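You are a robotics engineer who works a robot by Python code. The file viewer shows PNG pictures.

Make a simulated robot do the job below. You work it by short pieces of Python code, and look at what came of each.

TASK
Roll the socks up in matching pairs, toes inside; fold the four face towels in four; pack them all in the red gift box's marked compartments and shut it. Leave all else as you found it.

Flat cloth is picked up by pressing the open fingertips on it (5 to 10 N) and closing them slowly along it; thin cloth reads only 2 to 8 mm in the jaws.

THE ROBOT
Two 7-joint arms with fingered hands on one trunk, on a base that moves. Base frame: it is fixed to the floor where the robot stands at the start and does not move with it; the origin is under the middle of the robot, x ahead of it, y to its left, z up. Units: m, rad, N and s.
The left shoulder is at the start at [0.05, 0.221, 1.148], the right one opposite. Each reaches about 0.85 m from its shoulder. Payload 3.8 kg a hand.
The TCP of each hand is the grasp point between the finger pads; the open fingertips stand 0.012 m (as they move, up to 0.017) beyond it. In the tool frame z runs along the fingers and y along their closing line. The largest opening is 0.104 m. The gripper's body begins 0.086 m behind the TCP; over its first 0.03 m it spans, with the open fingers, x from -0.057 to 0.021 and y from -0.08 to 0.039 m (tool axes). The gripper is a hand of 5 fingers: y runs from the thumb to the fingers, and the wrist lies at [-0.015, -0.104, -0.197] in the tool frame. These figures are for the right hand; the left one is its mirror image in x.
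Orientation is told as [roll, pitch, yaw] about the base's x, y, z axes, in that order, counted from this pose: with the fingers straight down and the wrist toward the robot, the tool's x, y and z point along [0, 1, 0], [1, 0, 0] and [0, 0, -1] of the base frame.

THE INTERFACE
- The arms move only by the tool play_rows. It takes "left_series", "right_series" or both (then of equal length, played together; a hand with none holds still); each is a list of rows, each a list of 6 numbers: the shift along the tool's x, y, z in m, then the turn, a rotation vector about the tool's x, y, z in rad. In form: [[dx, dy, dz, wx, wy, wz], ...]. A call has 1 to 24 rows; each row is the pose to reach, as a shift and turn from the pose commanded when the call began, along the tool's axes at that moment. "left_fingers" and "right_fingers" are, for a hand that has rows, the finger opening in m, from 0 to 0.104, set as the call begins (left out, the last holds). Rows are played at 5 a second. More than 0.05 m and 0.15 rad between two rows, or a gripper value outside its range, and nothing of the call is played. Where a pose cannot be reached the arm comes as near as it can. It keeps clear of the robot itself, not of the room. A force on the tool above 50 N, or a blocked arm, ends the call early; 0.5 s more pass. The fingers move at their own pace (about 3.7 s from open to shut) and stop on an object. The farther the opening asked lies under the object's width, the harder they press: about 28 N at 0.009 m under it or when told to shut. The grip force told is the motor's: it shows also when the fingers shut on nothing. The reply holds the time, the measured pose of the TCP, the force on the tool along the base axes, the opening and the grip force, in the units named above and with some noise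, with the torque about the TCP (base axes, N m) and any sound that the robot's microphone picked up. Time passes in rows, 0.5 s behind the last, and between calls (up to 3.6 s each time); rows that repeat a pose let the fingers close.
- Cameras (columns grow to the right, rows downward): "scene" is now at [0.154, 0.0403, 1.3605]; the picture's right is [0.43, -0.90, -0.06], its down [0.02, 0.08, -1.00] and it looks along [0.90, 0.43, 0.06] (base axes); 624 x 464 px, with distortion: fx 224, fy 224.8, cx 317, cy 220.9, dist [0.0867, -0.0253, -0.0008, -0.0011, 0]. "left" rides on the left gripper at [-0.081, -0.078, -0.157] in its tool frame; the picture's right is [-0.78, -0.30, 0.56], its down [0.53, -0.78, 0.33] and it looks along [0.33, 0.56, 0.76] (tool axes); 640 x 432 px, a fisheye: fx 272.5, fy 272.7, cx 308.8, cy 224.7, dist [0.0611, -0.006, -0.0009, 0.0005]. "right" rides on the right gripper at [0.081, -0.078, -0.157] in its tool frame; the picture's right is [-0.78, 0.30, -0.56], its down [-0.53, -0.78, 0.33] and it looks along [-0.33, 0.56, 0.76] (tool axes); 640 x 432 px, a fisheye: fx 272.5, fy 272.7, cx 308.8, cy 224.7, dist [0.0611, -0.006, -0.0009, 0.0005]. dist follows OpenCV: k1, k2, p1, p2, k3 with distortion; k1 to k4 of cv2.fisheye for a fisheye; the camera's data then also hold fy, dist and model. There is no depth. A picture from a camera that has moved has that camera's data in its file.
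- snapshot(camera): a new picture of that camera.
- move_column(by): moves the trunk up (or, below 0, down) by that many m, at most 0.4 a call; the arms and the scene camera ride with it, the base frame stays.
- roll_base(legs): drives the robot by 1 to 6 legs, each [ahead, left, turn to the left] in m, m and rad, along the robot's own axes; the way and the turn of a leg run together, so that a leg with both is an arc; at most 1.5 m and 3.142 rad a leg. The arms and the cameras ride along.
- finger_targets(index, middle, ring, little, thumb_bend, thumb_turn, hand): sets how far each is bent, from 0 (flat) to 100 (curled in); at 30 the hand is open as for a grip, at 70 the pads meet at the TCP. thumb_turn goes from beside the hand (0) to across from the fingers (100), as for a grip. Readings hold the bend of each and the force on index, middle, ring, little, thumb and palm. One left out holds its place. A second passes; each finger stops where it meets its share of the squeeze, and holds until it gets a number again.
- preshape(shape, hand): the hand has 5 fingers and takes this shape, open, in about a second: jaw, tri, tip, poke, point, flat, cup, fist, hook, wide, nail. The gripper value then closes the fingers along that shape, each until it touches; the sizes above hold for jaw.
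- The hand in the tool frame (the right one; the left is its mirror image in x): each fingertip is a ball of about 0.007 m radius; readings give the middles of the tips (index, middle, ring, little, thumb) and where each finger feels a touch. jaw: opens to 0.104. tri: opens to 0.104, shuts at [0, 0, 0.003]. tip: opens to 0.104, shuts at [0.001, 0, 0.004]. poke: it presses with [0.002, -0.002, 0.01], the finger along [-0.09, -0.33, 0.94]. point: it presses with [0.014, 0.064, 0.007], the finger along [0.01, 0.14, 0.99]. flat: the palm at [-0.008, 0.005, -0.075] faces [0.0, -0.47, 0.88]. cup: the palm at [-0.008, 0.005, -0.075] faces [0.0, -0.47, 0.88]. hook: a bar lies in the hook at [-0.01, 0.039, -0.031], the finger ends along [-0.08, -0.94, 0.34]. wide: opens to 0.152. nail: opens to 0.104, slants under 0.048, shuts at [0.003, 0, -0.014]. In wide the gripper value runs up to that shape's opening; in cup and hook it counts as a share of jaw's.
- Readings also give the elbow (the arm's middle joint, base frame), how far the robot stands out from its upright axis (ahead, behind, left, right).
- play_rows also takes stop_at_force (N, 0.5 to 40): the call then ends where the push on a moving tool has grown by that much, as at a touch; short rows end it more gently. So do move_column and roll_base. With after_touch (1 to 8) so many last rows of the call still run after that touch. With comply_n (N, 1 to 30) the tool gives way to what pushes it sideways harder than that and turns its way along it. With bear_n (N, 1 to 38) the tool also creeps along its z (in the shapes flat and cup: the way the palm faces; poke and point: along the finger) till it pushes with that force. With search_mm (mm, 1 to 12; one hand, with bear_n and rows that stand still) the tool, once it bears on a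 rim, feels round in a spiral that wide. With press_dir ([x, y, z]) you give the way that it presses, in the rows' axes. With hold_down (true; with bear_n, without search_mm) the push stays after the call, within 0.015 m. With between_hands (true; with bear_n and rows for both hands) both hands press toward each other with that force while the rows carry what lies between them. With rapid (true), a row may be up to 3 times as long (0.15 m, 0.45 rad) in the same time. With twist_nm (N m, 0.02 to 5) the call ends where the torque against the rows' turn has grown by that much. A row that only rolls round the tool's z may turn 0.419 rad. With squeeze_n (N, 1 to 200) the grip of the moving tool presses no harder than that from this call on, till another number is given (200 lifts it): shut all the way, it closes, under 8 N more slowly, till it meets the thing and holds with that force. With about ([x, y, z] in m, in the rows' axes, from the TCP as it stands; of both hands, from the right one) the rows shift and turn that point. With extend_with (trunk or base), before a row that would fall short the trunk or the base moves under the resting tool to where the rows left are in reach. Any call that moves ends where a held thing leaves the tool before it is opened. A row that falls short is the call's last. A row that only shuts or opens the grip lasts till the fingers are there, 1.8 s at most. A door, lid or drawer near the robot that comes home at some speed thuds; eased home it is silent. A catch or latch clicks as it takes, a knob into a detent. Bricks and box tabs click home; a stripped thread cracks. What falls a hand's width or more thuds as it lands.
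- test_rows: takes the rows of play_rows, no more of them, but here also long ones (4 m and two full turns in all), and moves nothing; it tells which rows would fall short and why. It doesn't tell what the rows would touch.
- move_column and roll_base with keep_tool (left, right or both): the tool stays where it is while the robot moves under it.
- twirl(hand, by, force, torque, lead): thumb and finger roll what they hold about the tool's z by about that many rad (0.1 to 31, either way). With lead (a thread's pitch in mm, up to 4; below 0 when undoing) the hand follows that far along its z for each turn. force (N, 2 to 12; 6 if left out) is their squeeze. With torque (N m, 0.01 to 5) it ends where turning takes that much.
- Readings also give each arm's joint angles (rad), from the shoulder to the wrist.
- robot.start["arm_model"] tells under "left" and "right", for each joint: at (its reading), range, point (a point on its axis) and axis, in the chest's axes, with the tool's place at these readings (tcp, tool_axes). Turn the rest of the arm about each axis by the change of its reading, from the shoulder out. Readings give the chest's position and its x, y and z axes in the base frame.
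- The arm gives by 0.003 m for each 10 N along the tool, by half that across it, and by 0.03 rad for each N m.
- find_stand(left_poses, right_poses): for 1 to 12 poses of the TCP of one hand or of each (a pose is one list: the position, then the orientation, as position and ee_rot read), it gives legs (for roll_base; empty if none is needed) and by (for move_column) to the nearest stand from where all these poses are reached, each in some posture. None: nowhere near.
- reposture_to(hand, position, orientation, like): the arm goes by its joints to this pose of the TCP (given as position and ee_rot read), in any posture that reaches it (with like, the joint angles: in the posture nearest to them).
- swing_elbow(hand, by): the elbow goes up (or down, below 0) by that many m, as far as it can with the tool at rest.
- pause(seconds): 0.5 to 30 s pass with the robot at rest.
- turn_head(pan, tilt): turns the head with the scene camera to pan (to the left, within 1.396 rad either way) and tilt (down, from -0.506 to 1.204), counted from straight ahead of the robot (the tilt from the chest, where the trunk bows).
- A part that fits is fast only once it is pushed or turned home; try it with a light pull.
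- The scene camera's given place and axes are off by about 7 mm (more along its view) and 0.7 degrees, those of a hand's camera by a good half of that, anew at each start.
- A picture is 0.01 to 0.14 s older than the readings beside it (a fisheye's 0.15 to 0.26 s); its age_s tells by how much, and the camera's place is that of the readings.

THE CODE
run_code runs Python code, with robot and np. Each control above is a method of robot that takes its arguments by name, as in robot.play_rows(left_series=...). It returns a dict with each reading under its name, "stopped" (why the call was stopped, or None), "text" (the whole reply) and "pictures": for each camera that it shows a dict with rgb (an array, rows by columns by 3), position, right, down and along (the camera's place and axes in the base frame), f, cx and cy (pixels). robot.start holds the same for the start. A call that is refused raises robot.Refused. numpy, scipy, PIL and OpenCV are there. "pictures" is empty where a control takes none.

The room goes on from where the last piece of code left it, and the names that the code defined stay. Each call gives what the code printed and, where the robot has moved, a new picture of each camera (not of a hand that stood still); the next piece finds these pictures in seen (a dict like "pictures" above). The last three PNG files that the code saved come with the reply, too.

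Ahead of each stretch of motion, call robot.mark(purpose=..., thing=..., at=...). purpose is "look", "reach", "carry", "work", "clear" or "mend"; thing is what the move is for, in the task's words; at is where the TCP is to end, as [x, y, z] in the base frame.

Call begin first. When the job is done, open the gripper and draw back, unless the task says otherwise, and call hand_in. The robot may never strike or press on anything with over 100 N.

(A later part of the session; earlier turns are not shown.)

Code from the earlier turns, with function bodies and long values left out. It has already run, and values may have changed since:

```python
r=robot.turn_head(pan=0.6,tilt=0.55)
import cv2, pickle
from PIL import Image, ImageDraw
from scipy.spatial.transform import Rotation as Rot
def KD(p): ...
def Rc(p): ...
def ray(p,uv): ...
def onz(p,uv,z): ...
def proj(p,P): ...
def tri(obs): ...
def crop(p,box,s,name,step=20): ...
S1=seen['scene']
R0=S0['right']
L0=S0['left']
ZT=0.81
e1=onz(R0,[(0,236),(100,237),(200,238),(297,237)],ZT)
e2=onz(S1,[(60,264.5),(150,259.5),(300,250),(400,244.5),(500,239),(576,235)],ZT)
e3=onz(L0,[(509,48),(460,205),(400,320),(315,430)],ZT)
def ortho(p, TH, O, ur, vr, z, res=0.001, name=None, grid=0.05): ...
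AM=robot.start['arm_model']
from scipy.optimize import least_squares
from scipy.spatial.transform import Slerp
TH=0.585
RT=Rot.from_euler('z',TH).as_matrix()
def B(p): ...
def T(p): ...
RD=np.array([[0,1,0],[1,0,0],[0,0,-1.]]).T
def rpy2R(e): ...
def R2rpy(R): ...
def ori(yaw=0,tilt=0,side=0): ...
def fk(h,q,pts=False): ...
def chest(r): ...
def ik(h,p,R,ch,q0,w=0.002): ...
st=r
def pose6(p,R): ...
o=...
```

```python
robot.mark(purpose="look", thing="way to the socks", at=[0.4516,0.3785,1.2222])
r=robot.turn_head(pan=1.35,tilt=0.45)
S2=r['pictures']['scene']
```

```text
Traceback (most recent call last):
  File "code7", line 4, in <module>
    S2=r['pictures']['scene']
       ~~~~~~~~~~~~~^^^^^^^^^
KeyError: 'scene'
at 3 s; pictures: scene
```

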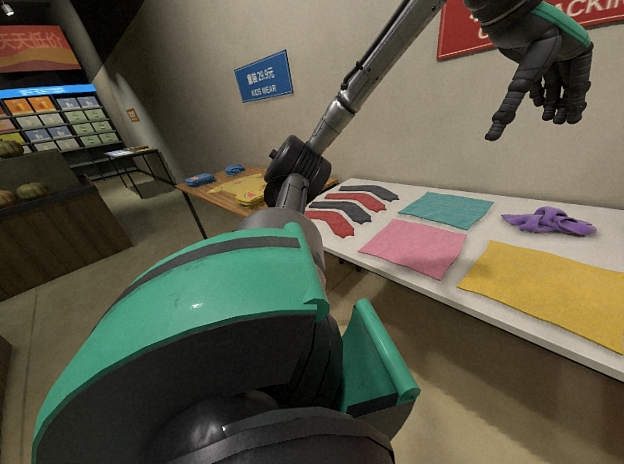

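```python
S2=seen['scene']
print(T(onz(S2,[(132,246),(2,301),(3,440),(10,400),(207,236),(360,272)],0)))
def chest_at(u,v,dz=0,head=TH,pitch=0.1405,x=0.011):
    Rz=Rot.from_euler('z',head).as_matrix()
    return B([u,v,0])+Rz@np.array([x,0,1.1532+dz]),Rz@Rot.from_euler('y',pitch).as_matrix()
qL=np.array(st['left_joint angles']);qR=np.array(st['right_joint angles'])
for ur,dz in ((0.39,0),(0.40,-0.08),(0.42,-0.08)):
  ch=chest_at(ur,0.66,dz)
  for nm,h,p,R in [('far toe','right',[1.155,0.565,0.82],ori(0)),('far toe63','right',[1.155,0.565,0.82],ori(63,0,-20)),('far cuff','left',[1.18,0.89,0.82],ori(0)),('far cuff62','left',[1.18,0.89,0.82],ori(-62,0,20)),
     ('near toe63','right',[0.75,0.565,0.82],ori(63)),('near cuff','left',[0.77,0.89,0.82],ori(-62)),('near toe0','right',[0.75,0.565,0.82],ori(0))]:
    q,e=ik(h,B(p),R,ch,qL if h=='left' else qR);print(ur,dz,nm,round(e,3),q.round(2),T(R[:,2]).round(2))
```

```text
[[ 0.1607  3.5473  0.    ]
 [-0.8683  3.4914  0.    ]
 [-0.7122  1.7023  0.    ]
 [-0.6971  1.9817  0.    ]
 [ 0.8191  2.8915  0.    ]
 [ 1.3341  0.9298  0.    ]]
0.39 0 far toe 0.008 [ 1.48 -0.07 -1.42  0.2  -2.03  0.74 -2.74] [ 0.  0. -1.]
0.39 0 far toe63 0.057 [ 1.83  0.18 -2.52  0.97 -1.71  0.04 -2.95] [ 0.3  -0.16 -0.94]
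0.39 0 far cuff 0.02 [ 1.48  0.14 -1.43  0.19  1.35 -0.66  0.1 ] [ 0.  0. -1.]
0.39 0 far cuff62 0.03 [ 1.44  0.2  -1.2   0.19  1.79 -0.77 -1.5 ] [ 0.3   0.16 -0.94]
0.39 0 near toe63 0.0 [ 1.6   1.15 -1.92  2.31 -2.04  0.64 -2.95] [ 0.  0. -1.]
0.39 0 near cuff 0.0 [ 1.54  1.51 -1.83  2.19  1.66 -0.65 -0.58] [ 0.  0. -1.]
0.39 0 near toe0 0.0 [ 1.4   0.91 -1.81  2.45 -2.72  1.48 -1.46] [ 0.  0. -1.]
0.4 -0.08 far toe 0.0 [ 1.59  0.11 -1.44  0.56 -2.05  0.96 -2.59] [ 0.  0. -1.]
0.4 -0.08 far toe63 0.058 [ 2.03  0.24 -2.52  1.16 -1.66  0.11 -2.95] [ 0.3  -0.16 -0.94]
0.4 -0.08 far cuff 0.004 [ 1.61  0.15 -1.43  0.21  1.38 -0.85  0.08] [ 0.  0. -1.]
0.4 -0.08 far cuff62 0.013 [ 1.57  0.21 -1.17  0.2   1.71 -0.94 -1.41] [ 0.3   0.16 -0.94]
0.4 -0.08 near toe63 0.0 [ 2.06  1.19 -2.12  2.44 -1.78  0.69 -2.95] [ 0.  0. -1.]
0.4 -0.08 near cuff 0.0 [ 1.74  1.62 -1.77  2.3   1.76 -0.86 -0.52] [ 0.  0. -1.]
0.4 -0.08 near toe0 0.025 [ 1.63  0.84 -1.68  2.46 -2.31  1.6  -1.49] [ 0.  0. -1.]
0.42 -0.08 far toe 0.0 [ 1.58  0.24 -1.47  0.81 -2.1   1.01 -2.45] [ 0.  0. -1.]
0.42 -0.08 far toe63 0.051 [ 2.07  0.27 -2.52  1.24 -1.66  0.13 -2.95] [ 0.3  -0.16 -0.94]
0.42 -0.08 far cuff 0.0 [ 1.6   0.37 -1.5   0.63  1.29 -0.89  0.34] [ 0.  0. -1.]
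0.42 -0.08 far cuff62 0.001 [ 1.54  0.31 -1.18  0.38  1.68 -0.97 -1.31] [ 0.3   0.16 -0.94]
0.42 -0.08 near toe63 0.008 [ 2.15  1.18 -2.22  2.46 -1.74  0.67 -2.95] [ 0.  0. -1.]
0.42 -0.08 near cuff 0.0 [ 1.78  1.69 -1.82  2.37  1.74 -0.87 -0.52] [ 0.  0. -1.]
0.42 -0.08 near toe0 0.037 [ 1.66  0.78 -1.7   2.46 -2.25  1.65 -1.44] [ 0.  0. -1.]
at 3 s; pictures: none, as the robot has not moved
```

```python
robot.mark(purpose="reach", thing="socks", at=list(map(float,B([0.85,1.04,1.222]))))
r=robot.roll_base(legs=[[0,0,TH],[0.39,0.66,0]])
print(r['text']);print(T(list(r['robot x, y, heading'][:2])+[0]))
r=robot.turn_head(pan=0.1,tilt=0.75)
```

```text
clock: 8.9
left_position: [0.1409, 1.324, 1.2227]
left_ee_rot: [0.0, 0.004, 0.578]
left_contact_force: [-0.1, -0.1, 0.0]
left_moment: [0.01, -0.02, 0.0]
left_opening: 0.1036
left_grasp_force: 0.0
left_shape: jaw
left_bend: [30.0, 30.0, 30.0, 30.0, 30.0, 97.0]
left_finger forces: [0.0, 0.0, 0.0, 0.0, 0.0, 0.0]
left_fingertips: [[-0.0064, 0.0577, 0.0033], [0.0114, 0.0589, 0.004], [0.028, 0.0603, -0.0004], [0.0431, 0.0576, -0.0199], [0.0008, -0.0593, 0.0021]]
left_joint angles: [2.185, 1.346, -1.267, 1.773, 1.562, -1.716, 0.424]
left_elbow: [-0.1961, 1.2509, 1.1981]
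right_position: [0.4946, 1.0399, 1.2681]
right_ee_rot: [0.009, -0.002, 0.576]
right_contact_force: [-0.1, -0.1, 0.1]
right_moment: [0.0, 0.0, -0.01]
right_opening: 0.1036
right_grasp_force: 0.0
right_shape: jaw
right_bend: [30.0, 30.0, 30.0, 30.0, 30.0, 97.0]
right_finger forces: [0.0, 0.1, 0.0, 0.1, 0.0, 0.0]
right_fingertips: [[0.0061, 0.0583, 0.0028], [-0.0107, 0.0584, 0.004], [-0.0276, 0.0591, -0.0003], [-0.0425, 0.0567, -0.0188], [-0.0007, -0.0592, 0.0022]]
right_joint angles: [2.157, 0.271, -1.248, 1.08, -1.866, 1.707, -2.381]
right_elbow: [0.3732, 0.701, 1.281]
trunk travel left (down, up): [-0.226, 0.231]
robot x, y, heading: [-0.0339, 0.7662, 0.577]
stands out: [0.67, 0.36, 0.56, 0.35]
chest position: [-0.0228, 0.7669, 1.1532]
chest axes: [[0.8308, 0.5388, -0.1395], [-0.5441, 0.839, 0.0009], [0.1176, 0.0751, 0.9902]]
head pan, tilt: [1.349, 0.45]
[0.3948 0.6575 0.    ]
at 11 s; pictures: scene, right, left
```

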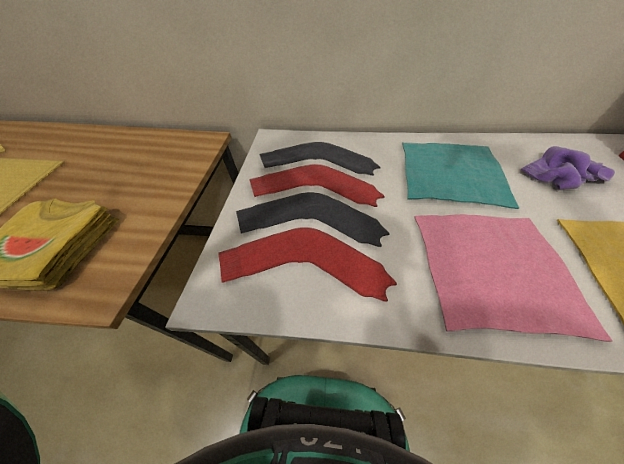

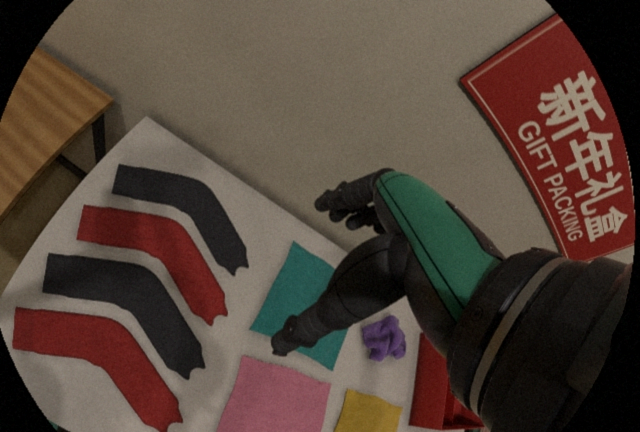

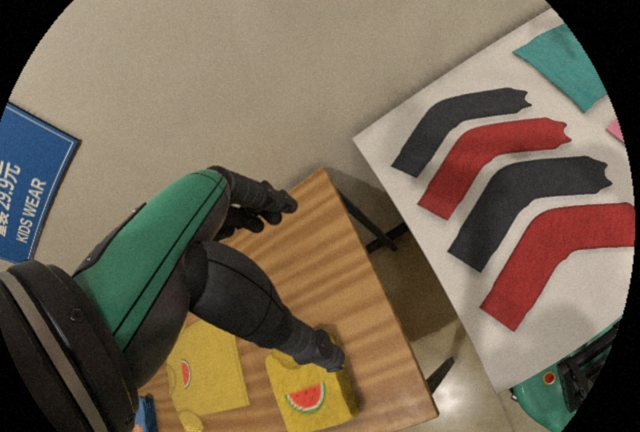

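```python
S3=seen['scene'];R3=seen['right'];L3=seen['left']
def snap(c):
    o=robot.snapshot(camera=c);return o['pictures'][c]
def avg(c,n=4):
    ps=[snap(c) for i in range(n)];p=dict(ps[-1]);p['rgb']=np.mean([x['rgb'] for x in ps],axis=0).round().astype(np.uint8)
    for k in ('position','right','down','along'): p[k]=np.mean([x[k] for x in ps],axis=0)
    return p
o=robot.snapshot(camera='scene');print(o.keys(),o['text'][:300])
S3=avg('scene');R3=avg('right');L3=avg('left')
crop(S3,(150,115,450,345),4,'a.png');crop(R3,(0,100,350,432),3,'b.png');crop(L3,(340,10,640,400),3,'c.png')
```

```text
dict_keys(['stopped', 'text', 'taken', 'pictures']) taken
at 11 s; pictures: a.png, b.png, c.png
```

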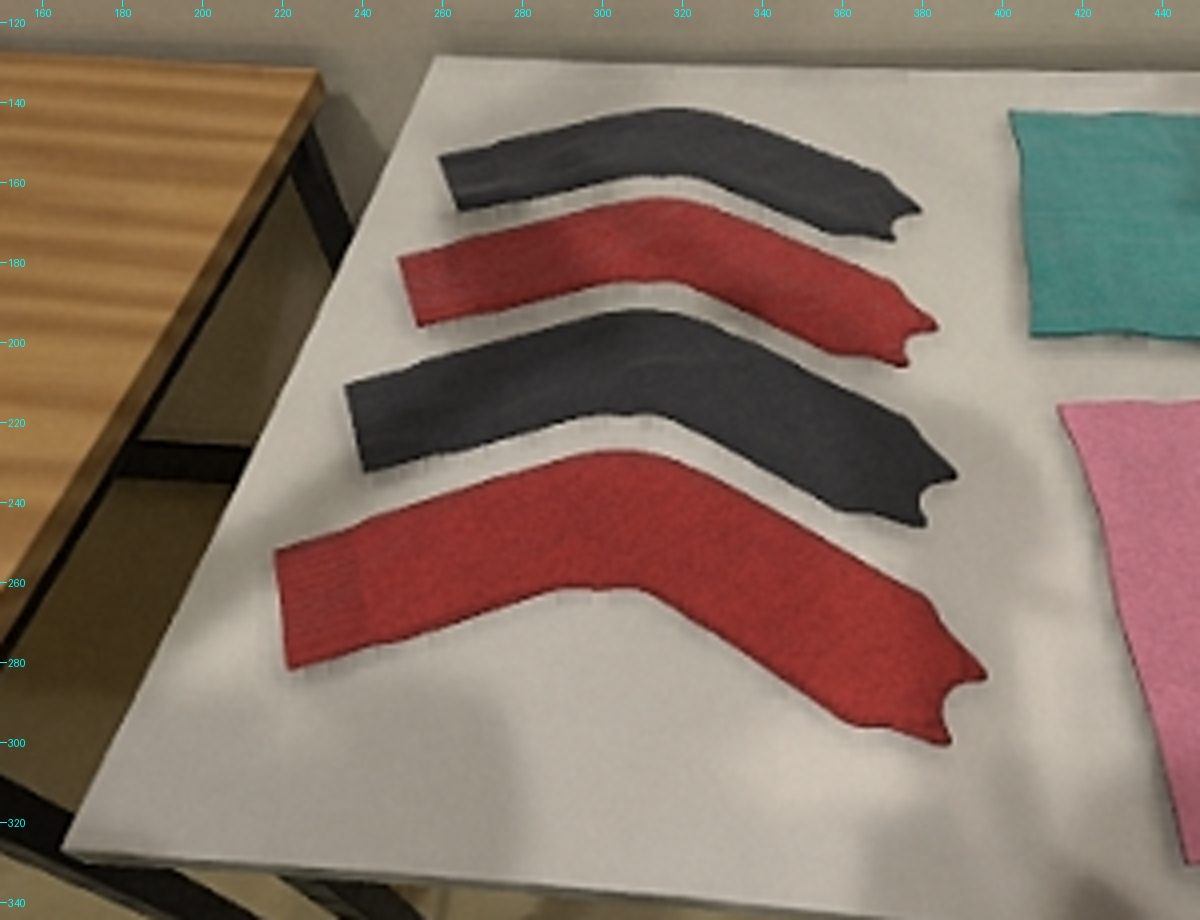

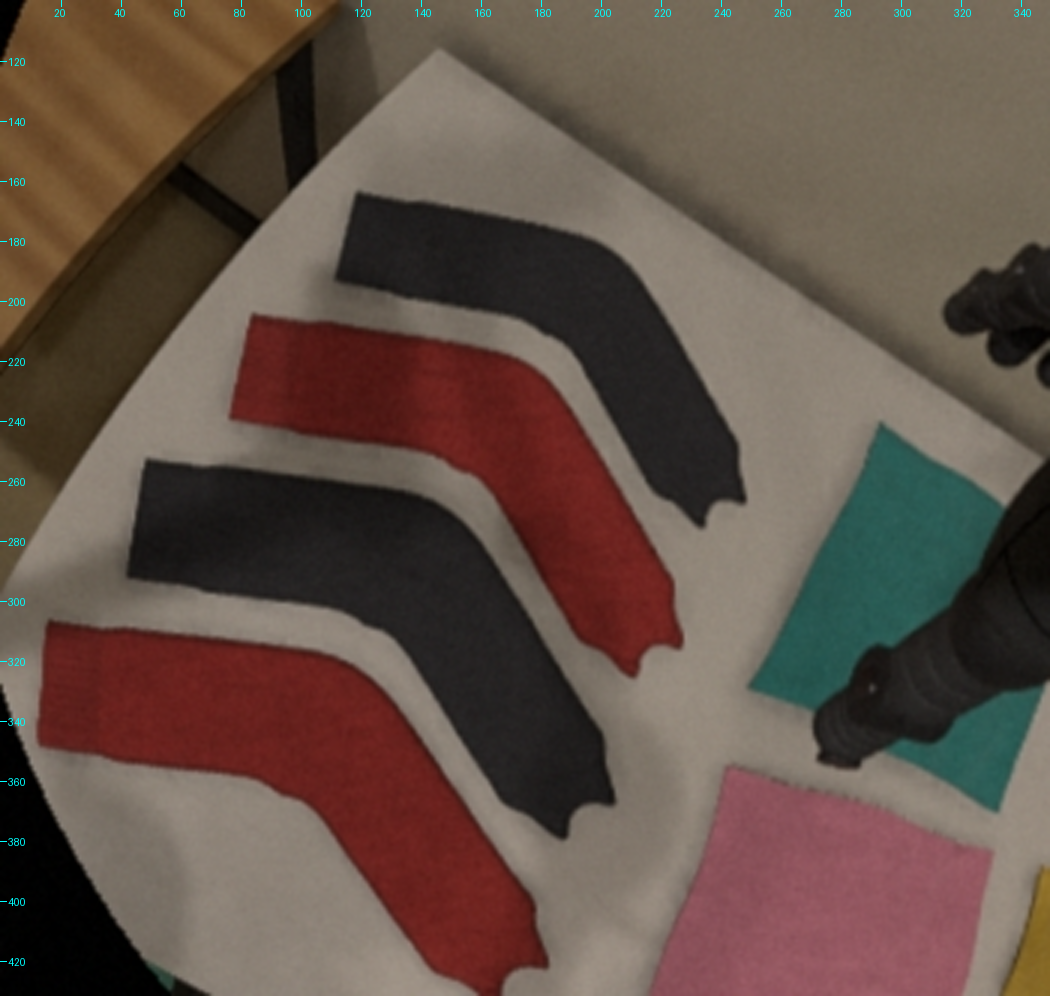

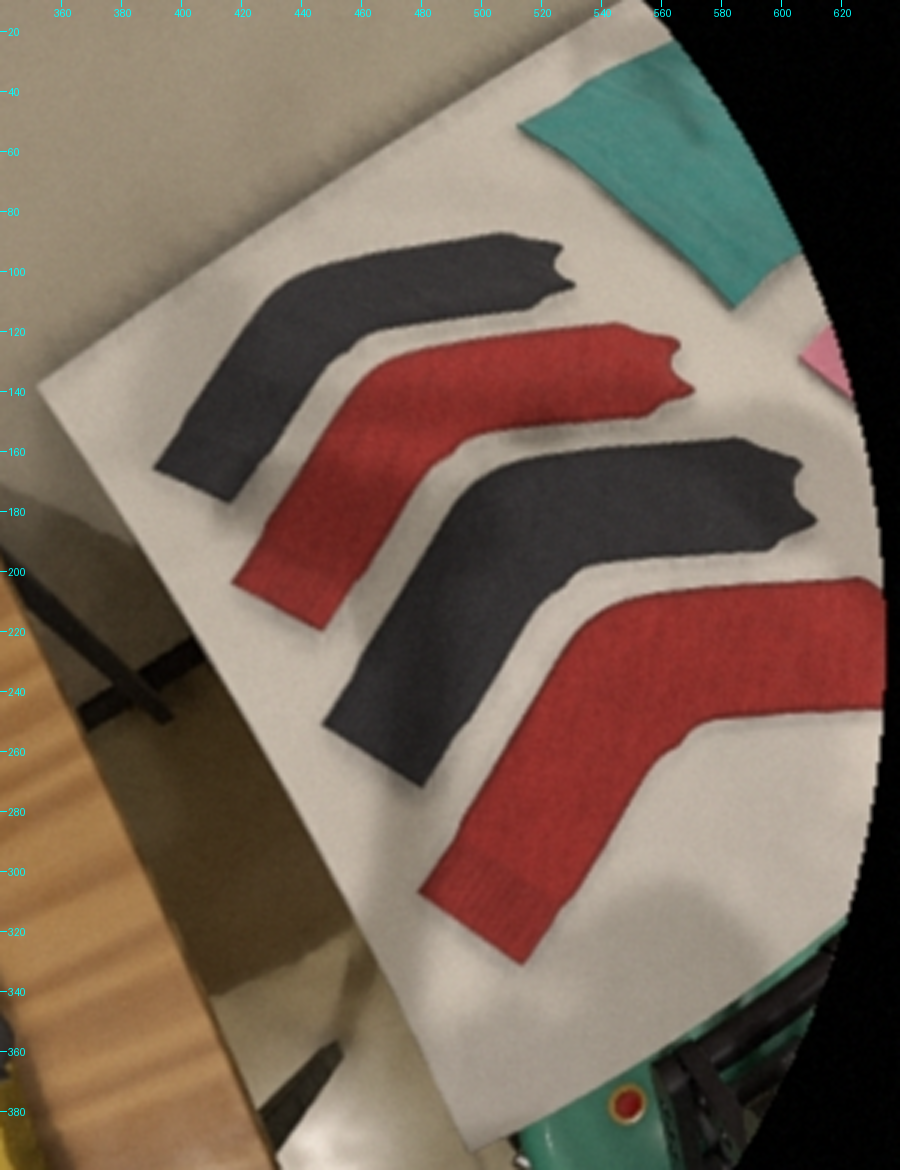

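```python
def px(box,s,x,y): return (box[0]+x/s-0.5,box[1]+y/s-0.5)
a=lambda x,y:('scene',S3,px((150,115),4,x,y));b=lambda x,y:('right',R3,px((0,100),3,x,y));c=lambda x,y:('left',L3,px((340,10),3,x,y))
OBS={'tFL':([a(435,55),b(440,48),c(37,385)],0),'tNL':([a(62,848),c(472,1150)],0),
'g2c1':([a(439,156),b(357,191),c(153,468)],1),'g2c2':([a(457,211),b(335,279),c(230,503)],1),'g2t1':([a(921,210),b(746,502),c(563,245)],1),'g2t2':([a(895,240),b(703,528),c(576,286)],1),
'r2c1':([a(399,257),b(252,314),c(231,582)],1),'r2c2':([a(418,327),b(230,418),c(322,631)],1),'r2t1':([a(939,327),b(683,648),c(681,340)],1),'r2t2':([a(908,366),b(635,678),c(695,391)],1),
'g1c1':([a(344,385),b(146,459),c(323,724)],1),'g1c2':([a(364,473),b(127,577),c(422,788)],1),'g1t1':([a(958,476),b(615,804),c(803,460)],1),'g1t2':([a(926,527),b(566,839),c(818,521)],1),
'r1c1':([a(274,549),b(48,619),c(418,892)],1),'r1c2':([a(289,671),b(38,745),c(523,965)],1),'r1t1':([a(988,678),b(548,967)],1),
'teFL':([a(1009,110),b(880,421),c(517,126)],1),'teNL':([a(1030,336),b(748,687),c(735,309)],1),'pFL':([a(1058,404),b(727,764),c(798,357)],1),
'yFR':([('scene',S1,(357.3,189.3)),('right',R0,(103.3,119.5)),('left',L0,(344,171))],1),
'yNR':([('scene',S1,(363.3,236)),('right',R0,(81.5,220.3)),('left',L0,(431.5,211))],1),
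'yFL':([('scene',S1,(292,192.3)),('right',R0,(9,109.7)),('left',L0,(292.5,257))],1),
'bFL':([('scene',S1,(376.5,196.6)),('right',R0,(125.5,141)),('left',L0,(371,156))],0),
'tNR':([('scene',S1,(576,235)),('right',R0,(297,237)),('left',L0,(509,48))],0)}
CAL={k:np.zeros(6) for k in ('scene','right','left')}
def corr(p,cam,cal=None):
    x=(cal or CAL)[cam];R=Rc(p);u,_,vt=np.linalg.svd(R);R=u@vt;q=dict(p);q['position']=np.array(p['position'])+R@x[:3];R2=R@Rot.from_rotvec(x[3:]).as_matrix()
    q['right'],q['down'],q['along']=R2.T;return q
names=list(OBS)
def res(x):
    cal={k:x[6*i:6*i+6] for i,k in enumerate(('scene','right','left'))};z=x[18];out=[]
    for i,n in enumerate(names):
        P=np.r_[x[19+2*i:21+2*i],z+0.003*OBS[n][1]]
        for cam,p,uv in OBS[n][0]: out+=list((proj(corr(p,cam,cal),P)[0]-uv)/0.7)
    out+=list(x[:3]/0.005)+list(x[3:6]/0.008)+list(x[6:9]/0.004)+list(x[9:12]/0.006)+list(x[12:15]/0.004)+list(x[15:18]/0.006)
    return np.array(out)
x0=np.r_[np.zeros(18),0.81,np.concatenate([onz(OBS[n][0][0][1],[OBS[n][0][0][2]],0.81)[0,:2] for n in names])]
s=least_squares(res,x0);print(s.x[:19].round(4),np.sqrt(np.mean(s.fun**2)))
CAL={k:s.x[6*i:6*i+6] for i,k in enumerate(('scene','right','left'))};ZT=s.x[18]
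for i,n in enumerate(names): print(n,T(np.r_[s.x[19+2*i:21+2*i],ZT]).round(3))
_=ortho(corr(S3,'scene'),TH,(0,0),(0.6,1.38),(0.1,1.05),ZT+.003,0.001,'a.png',0.05)
_=ortho(corr(R3,'right'),TH,(0,0),(0.6,1.38),(0.1,1.05),ZT+.003,0.001,'b.png',0.05)
```

```text
[ 0.0027  0.0006  0.0021 -0.0097 -0.0015  0.0086  0.0003  0.0016 -0.0048 -0.0018  0.0037  0.0001 -0.001  -0.0009  0.0035 -0.0039 -0.     -0.0036  0.7935] 0.4702846926280333
tFL [1.366 0.969 0.794]
tNL [0.638 0.97  0.794]
g2c1 [1.2   0.926 0.794]
g2c2 [1.127 0.892 0.794]
g2t1 [1.15  0.514 0.794]
g2t2 [1.111 0.538 0.794]
r2c1 [1.068 0.927 0.794]
r2c2 [0.994 0.892 0.794]
r2t1 [1.017 0.513 0.794]
r2t2 [0.979 0.538 0.794]
g1c1 [0.935 0.928 0.794]
g1c2 [0.861 0.893 0.794]
g1t1 [0.886 0.513 0.794]
g1t2 [0.847 0.538 0.794]
r1c1 [0.803 0.929 0.794]
r1c2 [0.728 0.893 0.794]
r1t1 [0.754 0.514 0.794]
teFL [1.288 0.427 0.794]
teNL [1.011 0.451 0.794]
pFL [0.948 0.443 0.794]
yFR [ 0.953 -0.154  0.794]
yNR [ 0.675 -0.135  0.794]
yFL [0.966 0.122 0.794]
bFL [ 0.895 -0.221  0.794]
tNR [ 0.637 -0.695  0.794]
at 11 s; pictures: a.png, b.png
```

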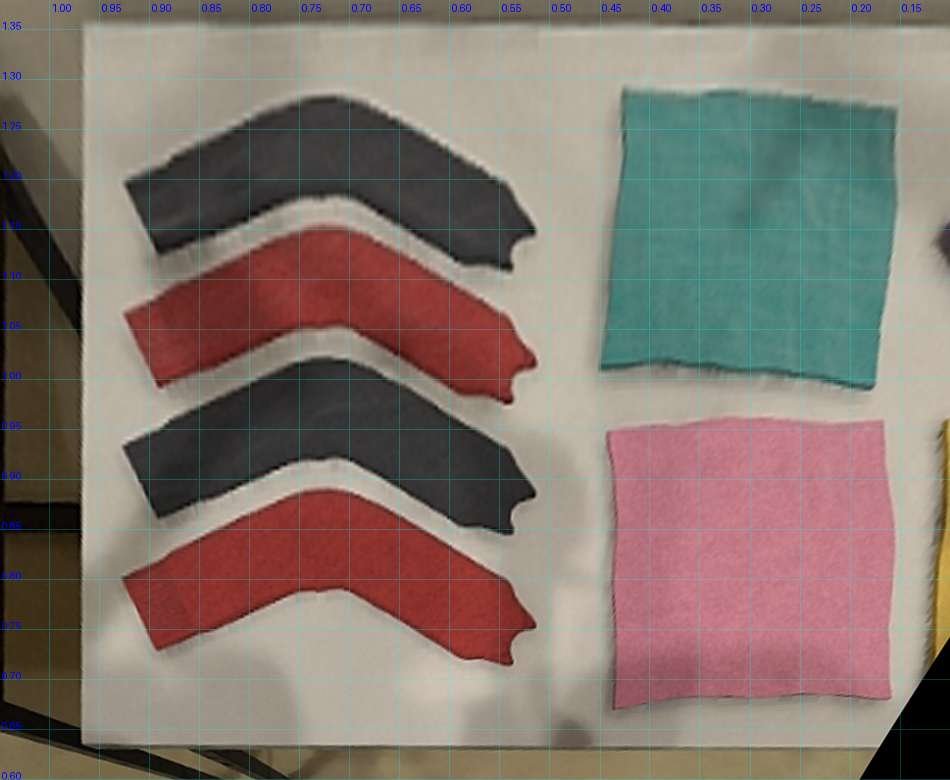

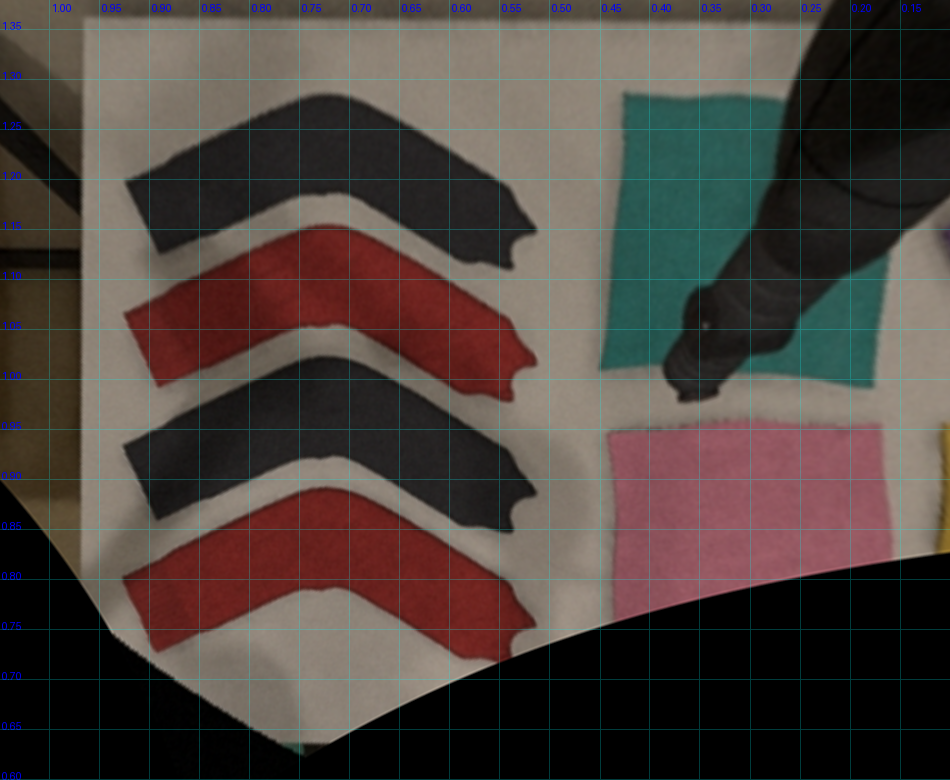

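```python
from scipy.interpolate import PchipInterpolator, CubicSpline
ST={'r':r}
def upd(o):
    if 'left_position' in o: ST['r']=o
    return o
def cur(h):
    o=ST['r'];return T(o[h+'_position']),rpy2R(o[h+'_ee_rot'])
def brief(o=None,hs=('left','right')):
    o=o or ST['r']
    print('t',o['clock'],'stopped:',o['stopped'])
    for h in hs:
        R=rpy2R(o[h+'_ee_rot']);y=T(R[:,1]);z=T(R[:,2])
        print(' ',h,T(o[h+'_position']).round(4),'yaw %.0f'%np.degrees(np.arctan2(y[1],y[0])),'z',z.round(2),'F',T(o[h+'_contact_force']).round(1),'open',o[h+'_opening'],'grip',o[h+'_grasp_force'],'ff',o[h+'_finger forces'],'q',np.round(o[h+'_joint angles'],2))
    known=('clock','left_','right_','trunk travel','robot x','stands out','chest ','head pan')
    for l in o['text'].split('\n'):
        if not l.startswith(known): print('   >',l)
        elif any(w in l for w in ('sound','touch','short')): print('   >',l)
def dense(start,wps,N=300):
    P=np.array([start[0]]+[np.array(w[0],float) for w in wps]);Rs=[start[1]]
    for w in wps: Rs.append(Rs[-1] if w[1] is None else w[1])
    Rr=Rot.from_matrix(np.array(Rs))
    d=np.array([max(np.linalg.norm(P[i+1]-P[i]),(Rr[i+1]*Rr[i].inv()).magnitude()/3,1e-4) for i in range(len(wps))])
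    s=np.r_[0,np.cumsum(d)];ss=np.linspace(0,s[-1],N)
    return PchipInterpolator(s,P)(ss),Slerp(s,Rr)(np.clip(ss,0,s[-1])),s[-1]
def sample(start,wps,n,ease=True):
    P,R,L=dense(start,wps);t=np.arange(1,n+1)/n
    if ease:
        a=min(0.3,2.0/n);v=1/(1-a)
        t=np.where(t<a,v*t*t/(2*a),np.where(t>1-a,1-v*(1-t)**2/(2*a),v*(t-a/2)))
    k=t*(len(P)-1);Pi=np.array([np.interp(k,np.arange(len(P)),P[:,i]) for i in range(3)]).T;Ri=Slerp(np.arange(len(P)),R)(np.clip(k,0,len(P)-1)).as_matrix()
    return list(zip(Pi,Ri))
def torows(start,poses):
    p0,R0_=start
    return [list(map(float,np.r_[R0_.T@B(p-p0),Rot.from_matrix(R0_.T@R).as_rotvec()])) for p,R in poses]
def okrows(rows,vmax):
    a=np.vstack([np.zeros(6),rows]);d=np.diff(a,axis=0)
    return np.linalg.norm(d[:,:3],axis=1).max()<=vmax and np.linalg.norm(d[:,3:],axis=1).max()<=0.147
def plan(L=None,R=None,v=0.045,n=None,ease=True):
    W={h:w for h,w in (('left',L),('right',R)) if w is not None};n=n or 1
    while True:
        rows={h:torows(cur(h),sample(cur(h),w,n,ease)) for h,w in W.items()}
        if all(okrows(x,v) for x in rows.values()): return rows
        n+=1
def test(L=None,R=None,**k):
    rows=plan(L,R,**k);n=len(next(iter(rows.values())));idx=np.unique(np.linspace(0,n-1,min(n,24)).round().astype(int))
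    o=robot.test_rows(**{h+'_series':[x[i] for i in idx] for h,x in rows.items()});print(n,'rows:',o['text']);return o
def go(L=None,R=None,lf=None,rf=None,v=0.045,n=None,hold=0,ease=True,quiet=False,**kw):
    W={h:w for h,w in (('left',L),('right',R)) if w is not None}
    n=len(next(iter(plan(L,R,v,n,ease).values())))
    poses={h:sample(cur(h),w,n,ease) for h,w in W.items()}
    for h in poses: poses[h]+= [poses[h][-1]]*hold
    n+=hold;parts=int(np.ceil(n/24));cuts=np.linspace(0,n,parts+1).round().astype(int)
    for j in range(parts):
        a={}
        for h in W:
            s0=cur(h) if j==0 else poses[h][cuts[j]-1]
            a[h+'_series']=torows(s0,poses[h][cuts[j]:cuts[j+1]])
        if j==0:
            if lf is not None:a['left_fingers']=lf
            if rf is not None:a['right_fingers']=rf
        o=upd(robot.play_rows(**a,**kw))
        if o['stopped']: break
    if not quiet or o['stopped']: brief(o,tuple(W))
    return o
def mark(purpose,thing,at): robot.mark(purpose=purpose,thing=thing,at=[float(x) for x in B(at)])
def view(cam,ur,vr,name,res=0.0005,z=None,p=None,n=2,grid=0.05):
    p=corr(p or avg(cam,n),cam);ortho(p,TH,(0,0),ur,vr,ZT+0.004 if z is None else z,res,name,grid);return p
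ch=chest(r)
qR2=np.array([1.6,0.9,-1.5,1.7,1.4,-0.9,0.])
for p,R in [([0.99,0.545,0.92],ori(59)),([1.017,0.556,0.81],ori(59)),([0.753,0.556,0.81],ori(59)),([0.78,0.6,0.83],ori(59,45)),([0.78,0.6,0.85],ori(59,-55)),([0.78,0.88,0.83],ori(114,45)),([0.78,0.88,0.85],ori(114,-55))]:
    q,e=ik('right',B(p),R,ch,qR2);print(p,round(e,3),q.round(2),T(ch[1]@fk('right',q,True)[2][3]+ch[0]).round(2))
for p,R in [([0.78,0.6,0.83],ori(-121,45)),([0.78,0.6,0.85],ori(-121,-55)),([0.78,0.88,0.83],ori(-66,45)),([0.78,0.88,0.85],ori(-66,-55))]:
    q,e=ik('left',B(p),R,ch,qR2);print('L',p,round(e,3),q.round(2),T(ch[1]@fk('left',q,True)[2][3]+ch[0]).round(2))
_=test(L=[([1.03,0.89,0.92],ori(-66)),([1.043,0.883,0.81],None),([0.9,0.883,0.92],None),([0.779,0.883,0.81],None)],R=[([0.99,0.545,0.92],ori(59)),([1.017,0.556,0.81],None),([0.9,0.556,0.92],None),([0.753,0.556,0.81],None)])
```

```text
[0.99, 0.545, 0.92] 0.0 [ 1.54  0.71 -1.41  1.43  1.67 -1.   -0.4 ] [0.68 0.26 1.11]
[1.017, 0.556, 0.81] 0.0 [ 1.36  0.55 -1.42  1.15  1.66 -0.86 -0.59] [0.69 0.3  1.06]
[0.753, 0.556, 0.81] 0.0 [ 1.31  1.17 -1.66  2.31  0.99 -0.72  0.24] [0.57 0.17 1.09]
[0.78, 0.6, 0.83] 0.0 [ 1.06  1.22 -1.74  2.15  1.14  0.36 -0.22] [0.54 0.17 1.07]
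[0.78, 0.6, 0.85] 0.0 [ 1.64  0.27 -1.77  1.56  1.59 -1.65  0.26] [0.73 0.38 1.12]
[0.78, 0.88, 0.83] 0.0 [ 0.88 -0.02 -1.04  1.04  2.07 -1.14 -1.59] [0.65 0.46 0.94]
[0.78, 0.88, 0.85] 0.066 [ 1.44 -0.35 -1.57  1.19  1.14 -1.6  -0.48] [0.7  0.56 1.08]
L [0.78, 0.6, 0.83] 0.0 [ 0.85  0.41 -1.    1.3   2.24 -1.4  -1.65] [0.64 0.97 0.95]
L [0.78, 0.6, 0.85] 0.0 [ 1.7  -0.07 -1.84  1.57  1.42 -1.58 -0.45] [0.74 0.82 1.14]
L [0.78, 0.88, 0.83] 0.046 [ 2.09  1.8  -2.52  2.08  2.81 -0.66 -1.92] [0.41 1.16 1.11]
L [0.78, 0.88, 0.85] 0.0 [ 1.67  0.82 -1.81  1.9   1.44 -1.64 -0.04] [0.67 1.07 1.13]
28 rows: right hand would fall short: row 8, 9, 10, 11, 12, 13, 14, 15, 16, 17, 18, 19, 20, 21 (row 8: joint 7 at its end (1 is at the shoulder); short by 0.009 m and 0.035 rad; another posture of the arm reaches the last pose; with extend_with the robot looks for a place from which the rows are in reach)
left fingertips at the last pose, as now bent (base frame): [[0.208, 1.13, 0.808], [0.218, 1.143, 0.807], [0.228, 1.157, 0.811], [0.233, 1.171, 0.83], [0.112, 1.198, 0.808]]
right fingertips at the last pose, as now bent (base frame): [[0.312, 0.937, 0.807], [0.329, 0.939, 0.806], [0.346, 0.939, 0.81], [0.361, 0.938, 0.829], [0.323, 0.82, 0.808]]
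at 11 s; pictures: scene
```

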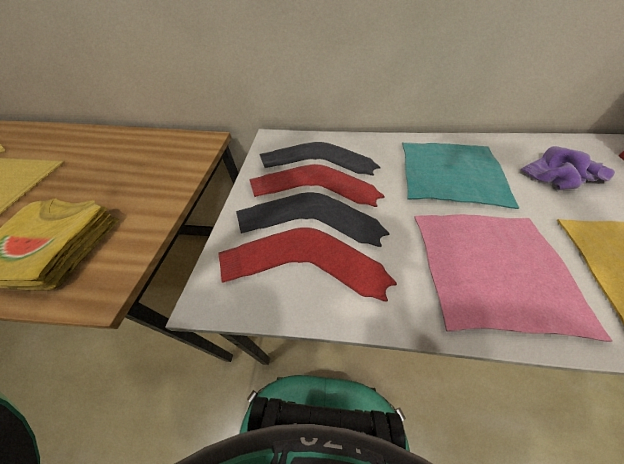

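```python
pt=np.array([1.0,0.55,0.96]);q,e=ik('right',B(pt),ori(59),ch,qR2)
q0=np.array(ST['r']['right_joint angles'])
tr=np.array([T(ch[1]@fk('right',q0+(q-q0)*t)[0]+ch[0]) for t in np.linspace(0,1,9)]);print(tr.round(2))
if tr[:,0].max()<1.28 and tr[:,2].min()>0.9:
    mark('reach','red sock',pt)
    try:
        o=upd(robot.reposture_to(hand='right',position=list(map(float,B(pt))),orientation=list(map(float,R2rpy(ori(59)))),like=list(map(float,q))));brief(o)
    except robot.Refused as ex: print('refused',ex)
```

```text
[[0.99 0.59 1.27]
 [0.97 0.7  1.26]
 [0.95 0.76 1.32]
 [0.97 0.75 1.39]
 [1.05 0.69 1.42]
 [1.14 0.61 1.36]
 [1.17 0.55 1.21]
 [1.12 0.54 1.06]
 [1.   0.55 0.96]]
t 15.7 stopped: None
  left [0.8492 1.0274 1.2221] yaw -0 z [-0. -0. -1.] F [-0.1 -0.3  0.1] open 0.1036 grip 0.0 ff [0.1, 0.0, 0.1, 0.0, 0.0, 0.0] q [ 2.18  1.35 -1.26  1.77  1.56 -1.72  0.42]
  right [1.0004 0.5505 0.9599] yaw 59 z [ 0.  0. -1.] F [0.1 0.3 0. ] open 0.1038 grip 0.0 ff [0.1, 0.0, 0.0, 0.0, 0.1, 0.0] q [ 1.62  0.67 -1.41  1.38  1.72 -1.05 -0.4 ]
at 16 s; pictures: scene, right
```

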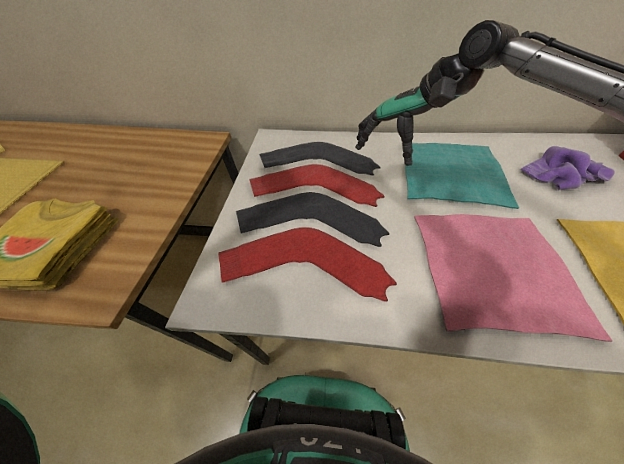

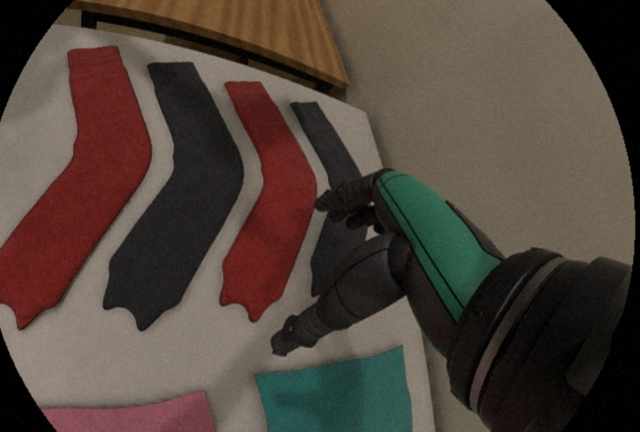

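```python
def dirv(deg): return np.array([np.cos(np.radians(deg)),np.sin(np.radians(deg)),0])
toe=np.array([0.998,0.526,0]);cuff=np.array([1.031,0.910,0]);Z=np.array([0,0,1.])
gR=toe+dirv(59)*0.05+dirv(149)*0.004; gL=cuff+dirv(-66)*0.040+dirv(-156)*0.005
mark('reach','red sock',gR+Z*0.84)
o=go(L=[(gL+Z*0.92+[-0.02,0.02,0],ori(-66)),(gL+Z*0.84,None)],R=[(gR+Z*0.84,ori(59))],lf=0.05,rf=0.05)
print(o['left_fingertips'],o['right_fingertips'],o['right_bend'])
```

```text
t 19.4 stopped: None
  left [1.0424 0.8707 0.8404] yaw -66 z [-0.  0. -1.] F [-0.   0.1  0.2] open 0.0488 grip 0.1 ff [0.0, 0.1, 0.0, 0.0, 0.0, 0.0] q [ 1.44  0.64 -1.39  0.88  1.96 -1.09 -1.09]
  right [1.0201 0.5701 0.8394] yaw 59 z [ 0. -0. -1.] F [-0.1  0.2  0.1] open 0.0488 grip 0.0 ff [0.0, 0.1, 0.1, 0.0, 0.0, 0.0] q [ 1.43  0.53 -1.44  1.17  1.66 -0.88 -0.53]
   > left joints allow a turn about the tool's z of: [0.349, -2.793]
   > right joints allow a turn about the tool's z of: [2.443, -0.698]
[[-0.0054, 0.0324, 0.004], [0.011, 0.0319, 0.004], [0.0274, 0.033, 0.0004], [0.0419, 0.0335, -0.0119], [0.0007, -0.0327, 0.0031]] [[0.0058, 0.0323, 0.0038], [-0.0118, 0.0315, 0.0036], [-0.0275, 0.0339, -0.0003], [-0.0417, 0.0353, -0.0125], [-0.0001, -0.0318, 0.0035]] [51.0, 51.0, 51.0, 51.0, 50.0, 100.0]
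at 19 s; pictures: scene, right, left
```

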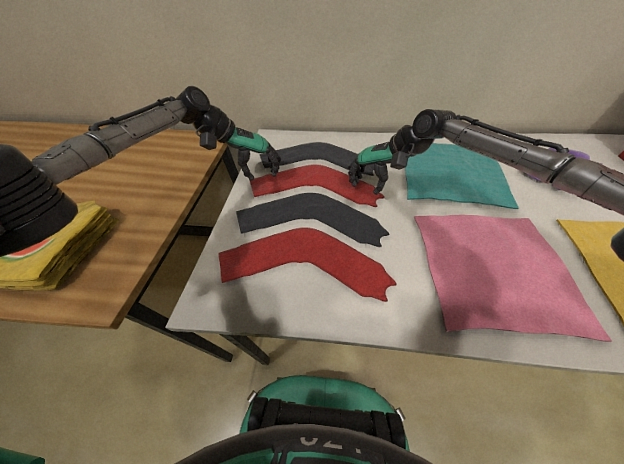

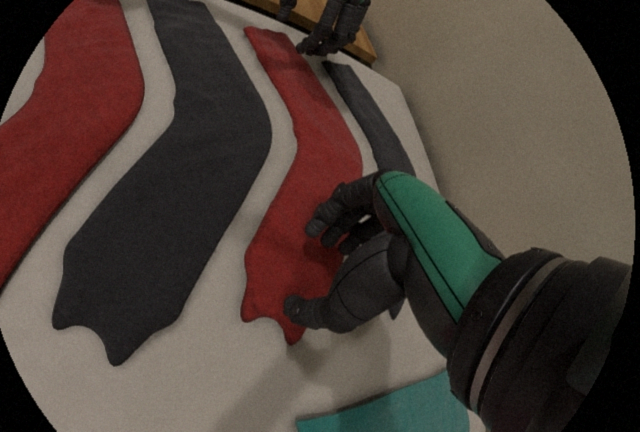

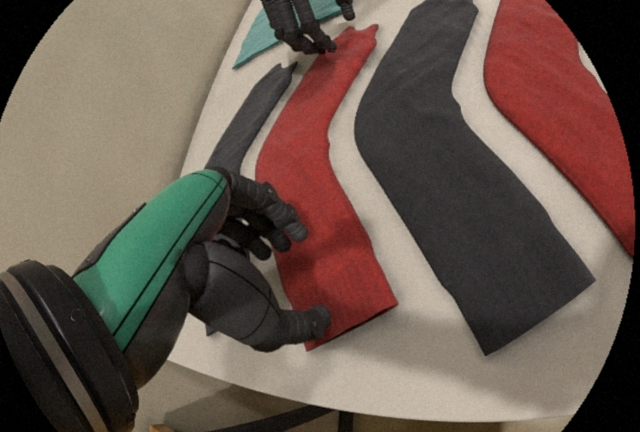

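```python
def tips(h,o=None):
    o=o or ST['r'];p=np.array(o[h+'_position']);R=rpy2R(o[h+'_ee_rot']);return T(p+np.array(o[h+'_fingertips'])@R.T)
def overlay(p,pts,name,box=None,s=2,lines=None):
    box=box or (0,0,p['rgb'].shape[1],p['rgb'].shape[0]);crop(p,box,s,name,step=40 if s<3 else 20)
    im=Image.open(name);d=ImageDraw.Draw(im)
    for u in proj(p,B(pts)):
        x,y=(u[0]-box[0]+.5)*s,(u[1]-box[1]+.5)*s;d.ellipse([x-3,y-3,x+3,y+3],outline=(0,255,0),width=2)
    im.save(name)
R4=avg('right',2);L4=avg('left',2)
for h,p,n in (('right',R4,'a.png'),('left',L4,'b.png')):
    t=tips(h);t2=t.copy();t2[:,2]=ZT+0.004
    extra=[T(np.r_[s.x[19+2*i:21+2*i],ZT+0.003]) for i,nm in enumerate(names) if nm[:2] in('r2','g1')]
    overlay(corr(p,h),np.vstack([t,t2,extra]),n,(30,130,400,400) if h=='right' else (230,130,620,400),3)
```

```text
at 19 s; pictures: a.png, b.png
```

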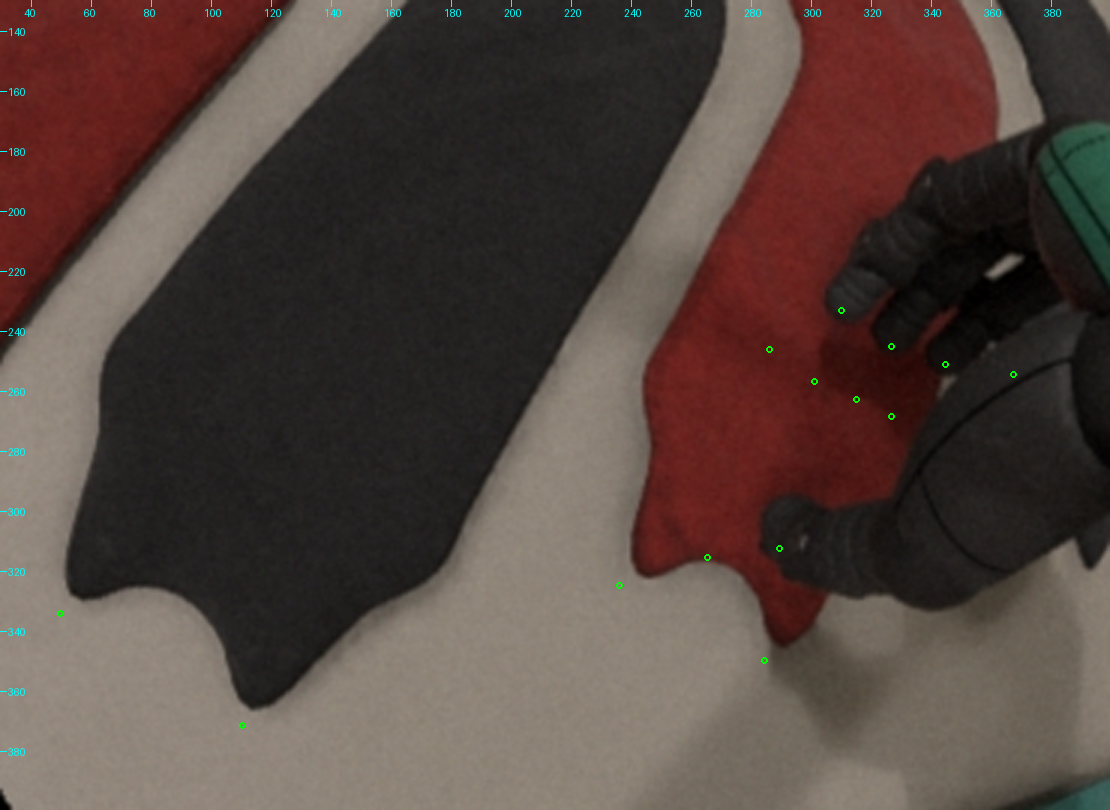

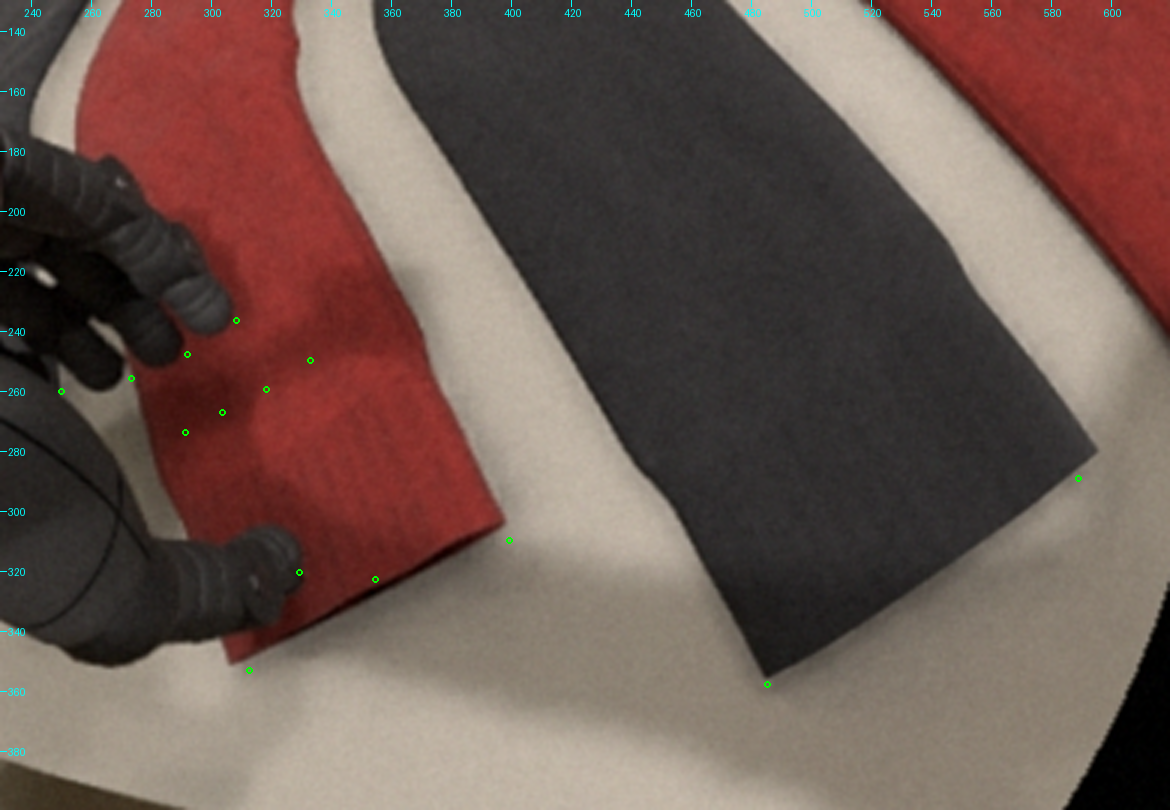

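```python
b4=lambda x,y:('right',R4,px((30,130),3,x,y));c4=lambda x,y:('left',L4,px((230,130),3,x,y))
for n,ob in {'r2t2':b4(640,572),'r2t1':b4(783,644),'g1t2':b4(72,595),'g1t1':b4(253,708),'r2c2':c4(503,523),'r2c1':c4(231,663),'g1c2':c4(1097,451),'g1c1':c4(767,677)}.items(): OBS[n][0].append(ob)
tR=B(tips('right'));tL=B(tips('left'))
KN=[(b4(845,298),tR[0]),(b4(897,328),tR[1]),(b4(950,347),tR[2]),(b4(790,523),tR[4]),(c4(209,312),tL[0]),(c4(158,343),tL[1]),(c4(100,368),tL[2]),(c4(270,553),tL[4])]
def res2(x):
    cal={k:x[6*i:6*i+6] for i,k in enumerate(('scene','right','left'))};z=x[18];out=[]
    for i,n in enumerate(names):
        P=np.r_[x[19+2*i:21+2*i],z+x[-1]*OBS[n][1]]
        for cam,p,uv in OBS[n][0]:
            dist=np.linalg.norm(P-p['position']);out+=list((proj(corr(p,cam,cal),P)[0]-uv)/np.hypot(0.5,0.002*p['f']/dist))
    for (cam,p,uv),P in KN: out+=list((proj(corr(p,cam,cal),P)[0]-uv)/2.0)
    out+=list(x[:3]/0.005)+list(x[3:6]/0.008)+list(x[6:9]/0.004)+list(x[9:12]/0.006)+list(x[12:15]/0.004)+list(x[15:18]/0.006)+[(x[-1]-0.004)/0.003]
    return np.array(out)
s2=least_squares(res2,np.r_[s.x,0.003]);print(s2.x[:19].round(4),s2.x[-1],np.sqrt(np.mean(s2.fun**2)),s2.fun[-35:-19].round(1))
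CAL={k:s2.x[6*i:6*i+6] for i,k in enumerate(('scene','right','left'))};ZT=s2.x[18]
PT={n:T(np.r_[s2.x[19+2*i:21+2*i],ZT]) for i,n in enumerate(names)}
for n in names[:17]: print(n,PT[n].round(3))
```

```text
[ 0.0025 -0.0002  0.003  -0.0099 -0.0004  0.0068 -0.0033  0.0063 -0.0074  0.0026  0.0086 -0.0008  0.0053  0.0027  0.0046  0.     -0.0016 -0.0092  0.7973] 0.0033700875737579096 0.5648695268254178 [ 1.  -0.3  0.6  0.8  0.6  0.6  0.3  1.   0.6 -0.5  1.1  0.1  1.5 -0.2  0.2  1.6]
tFL [1.36  0.966 0.797]
tNL [0.638 0.966 0.797]
g2c1 [1.194 0.924 0.797]
g2c2 [1.122 0.89  0.797]
g2t1 [1.146 0.515 0.797]
g2t2 [1.108 0.539 0.797]
r2c1 [1.063 0.925 0.797]
r2c2 [0.99  0.889 0.797]
r2t1 [1.015 0.513 0.797]
r2t2 [0.977 0.538 0.797]
g1c1 [0.932 0.925 0.797]
g1c2 [0.858 0.89  0.797]
g1t1 [0.886 0.514 0.797]
g1t2 [0.847 0.538 0.797]
r1c1 [0.802 0.925 0.797]
r1c2 [0.728 0.89  0.797]
r1t1 [0.754 0.515 0.797]
at 19 s; pictures: none, as the robot has not moved
```

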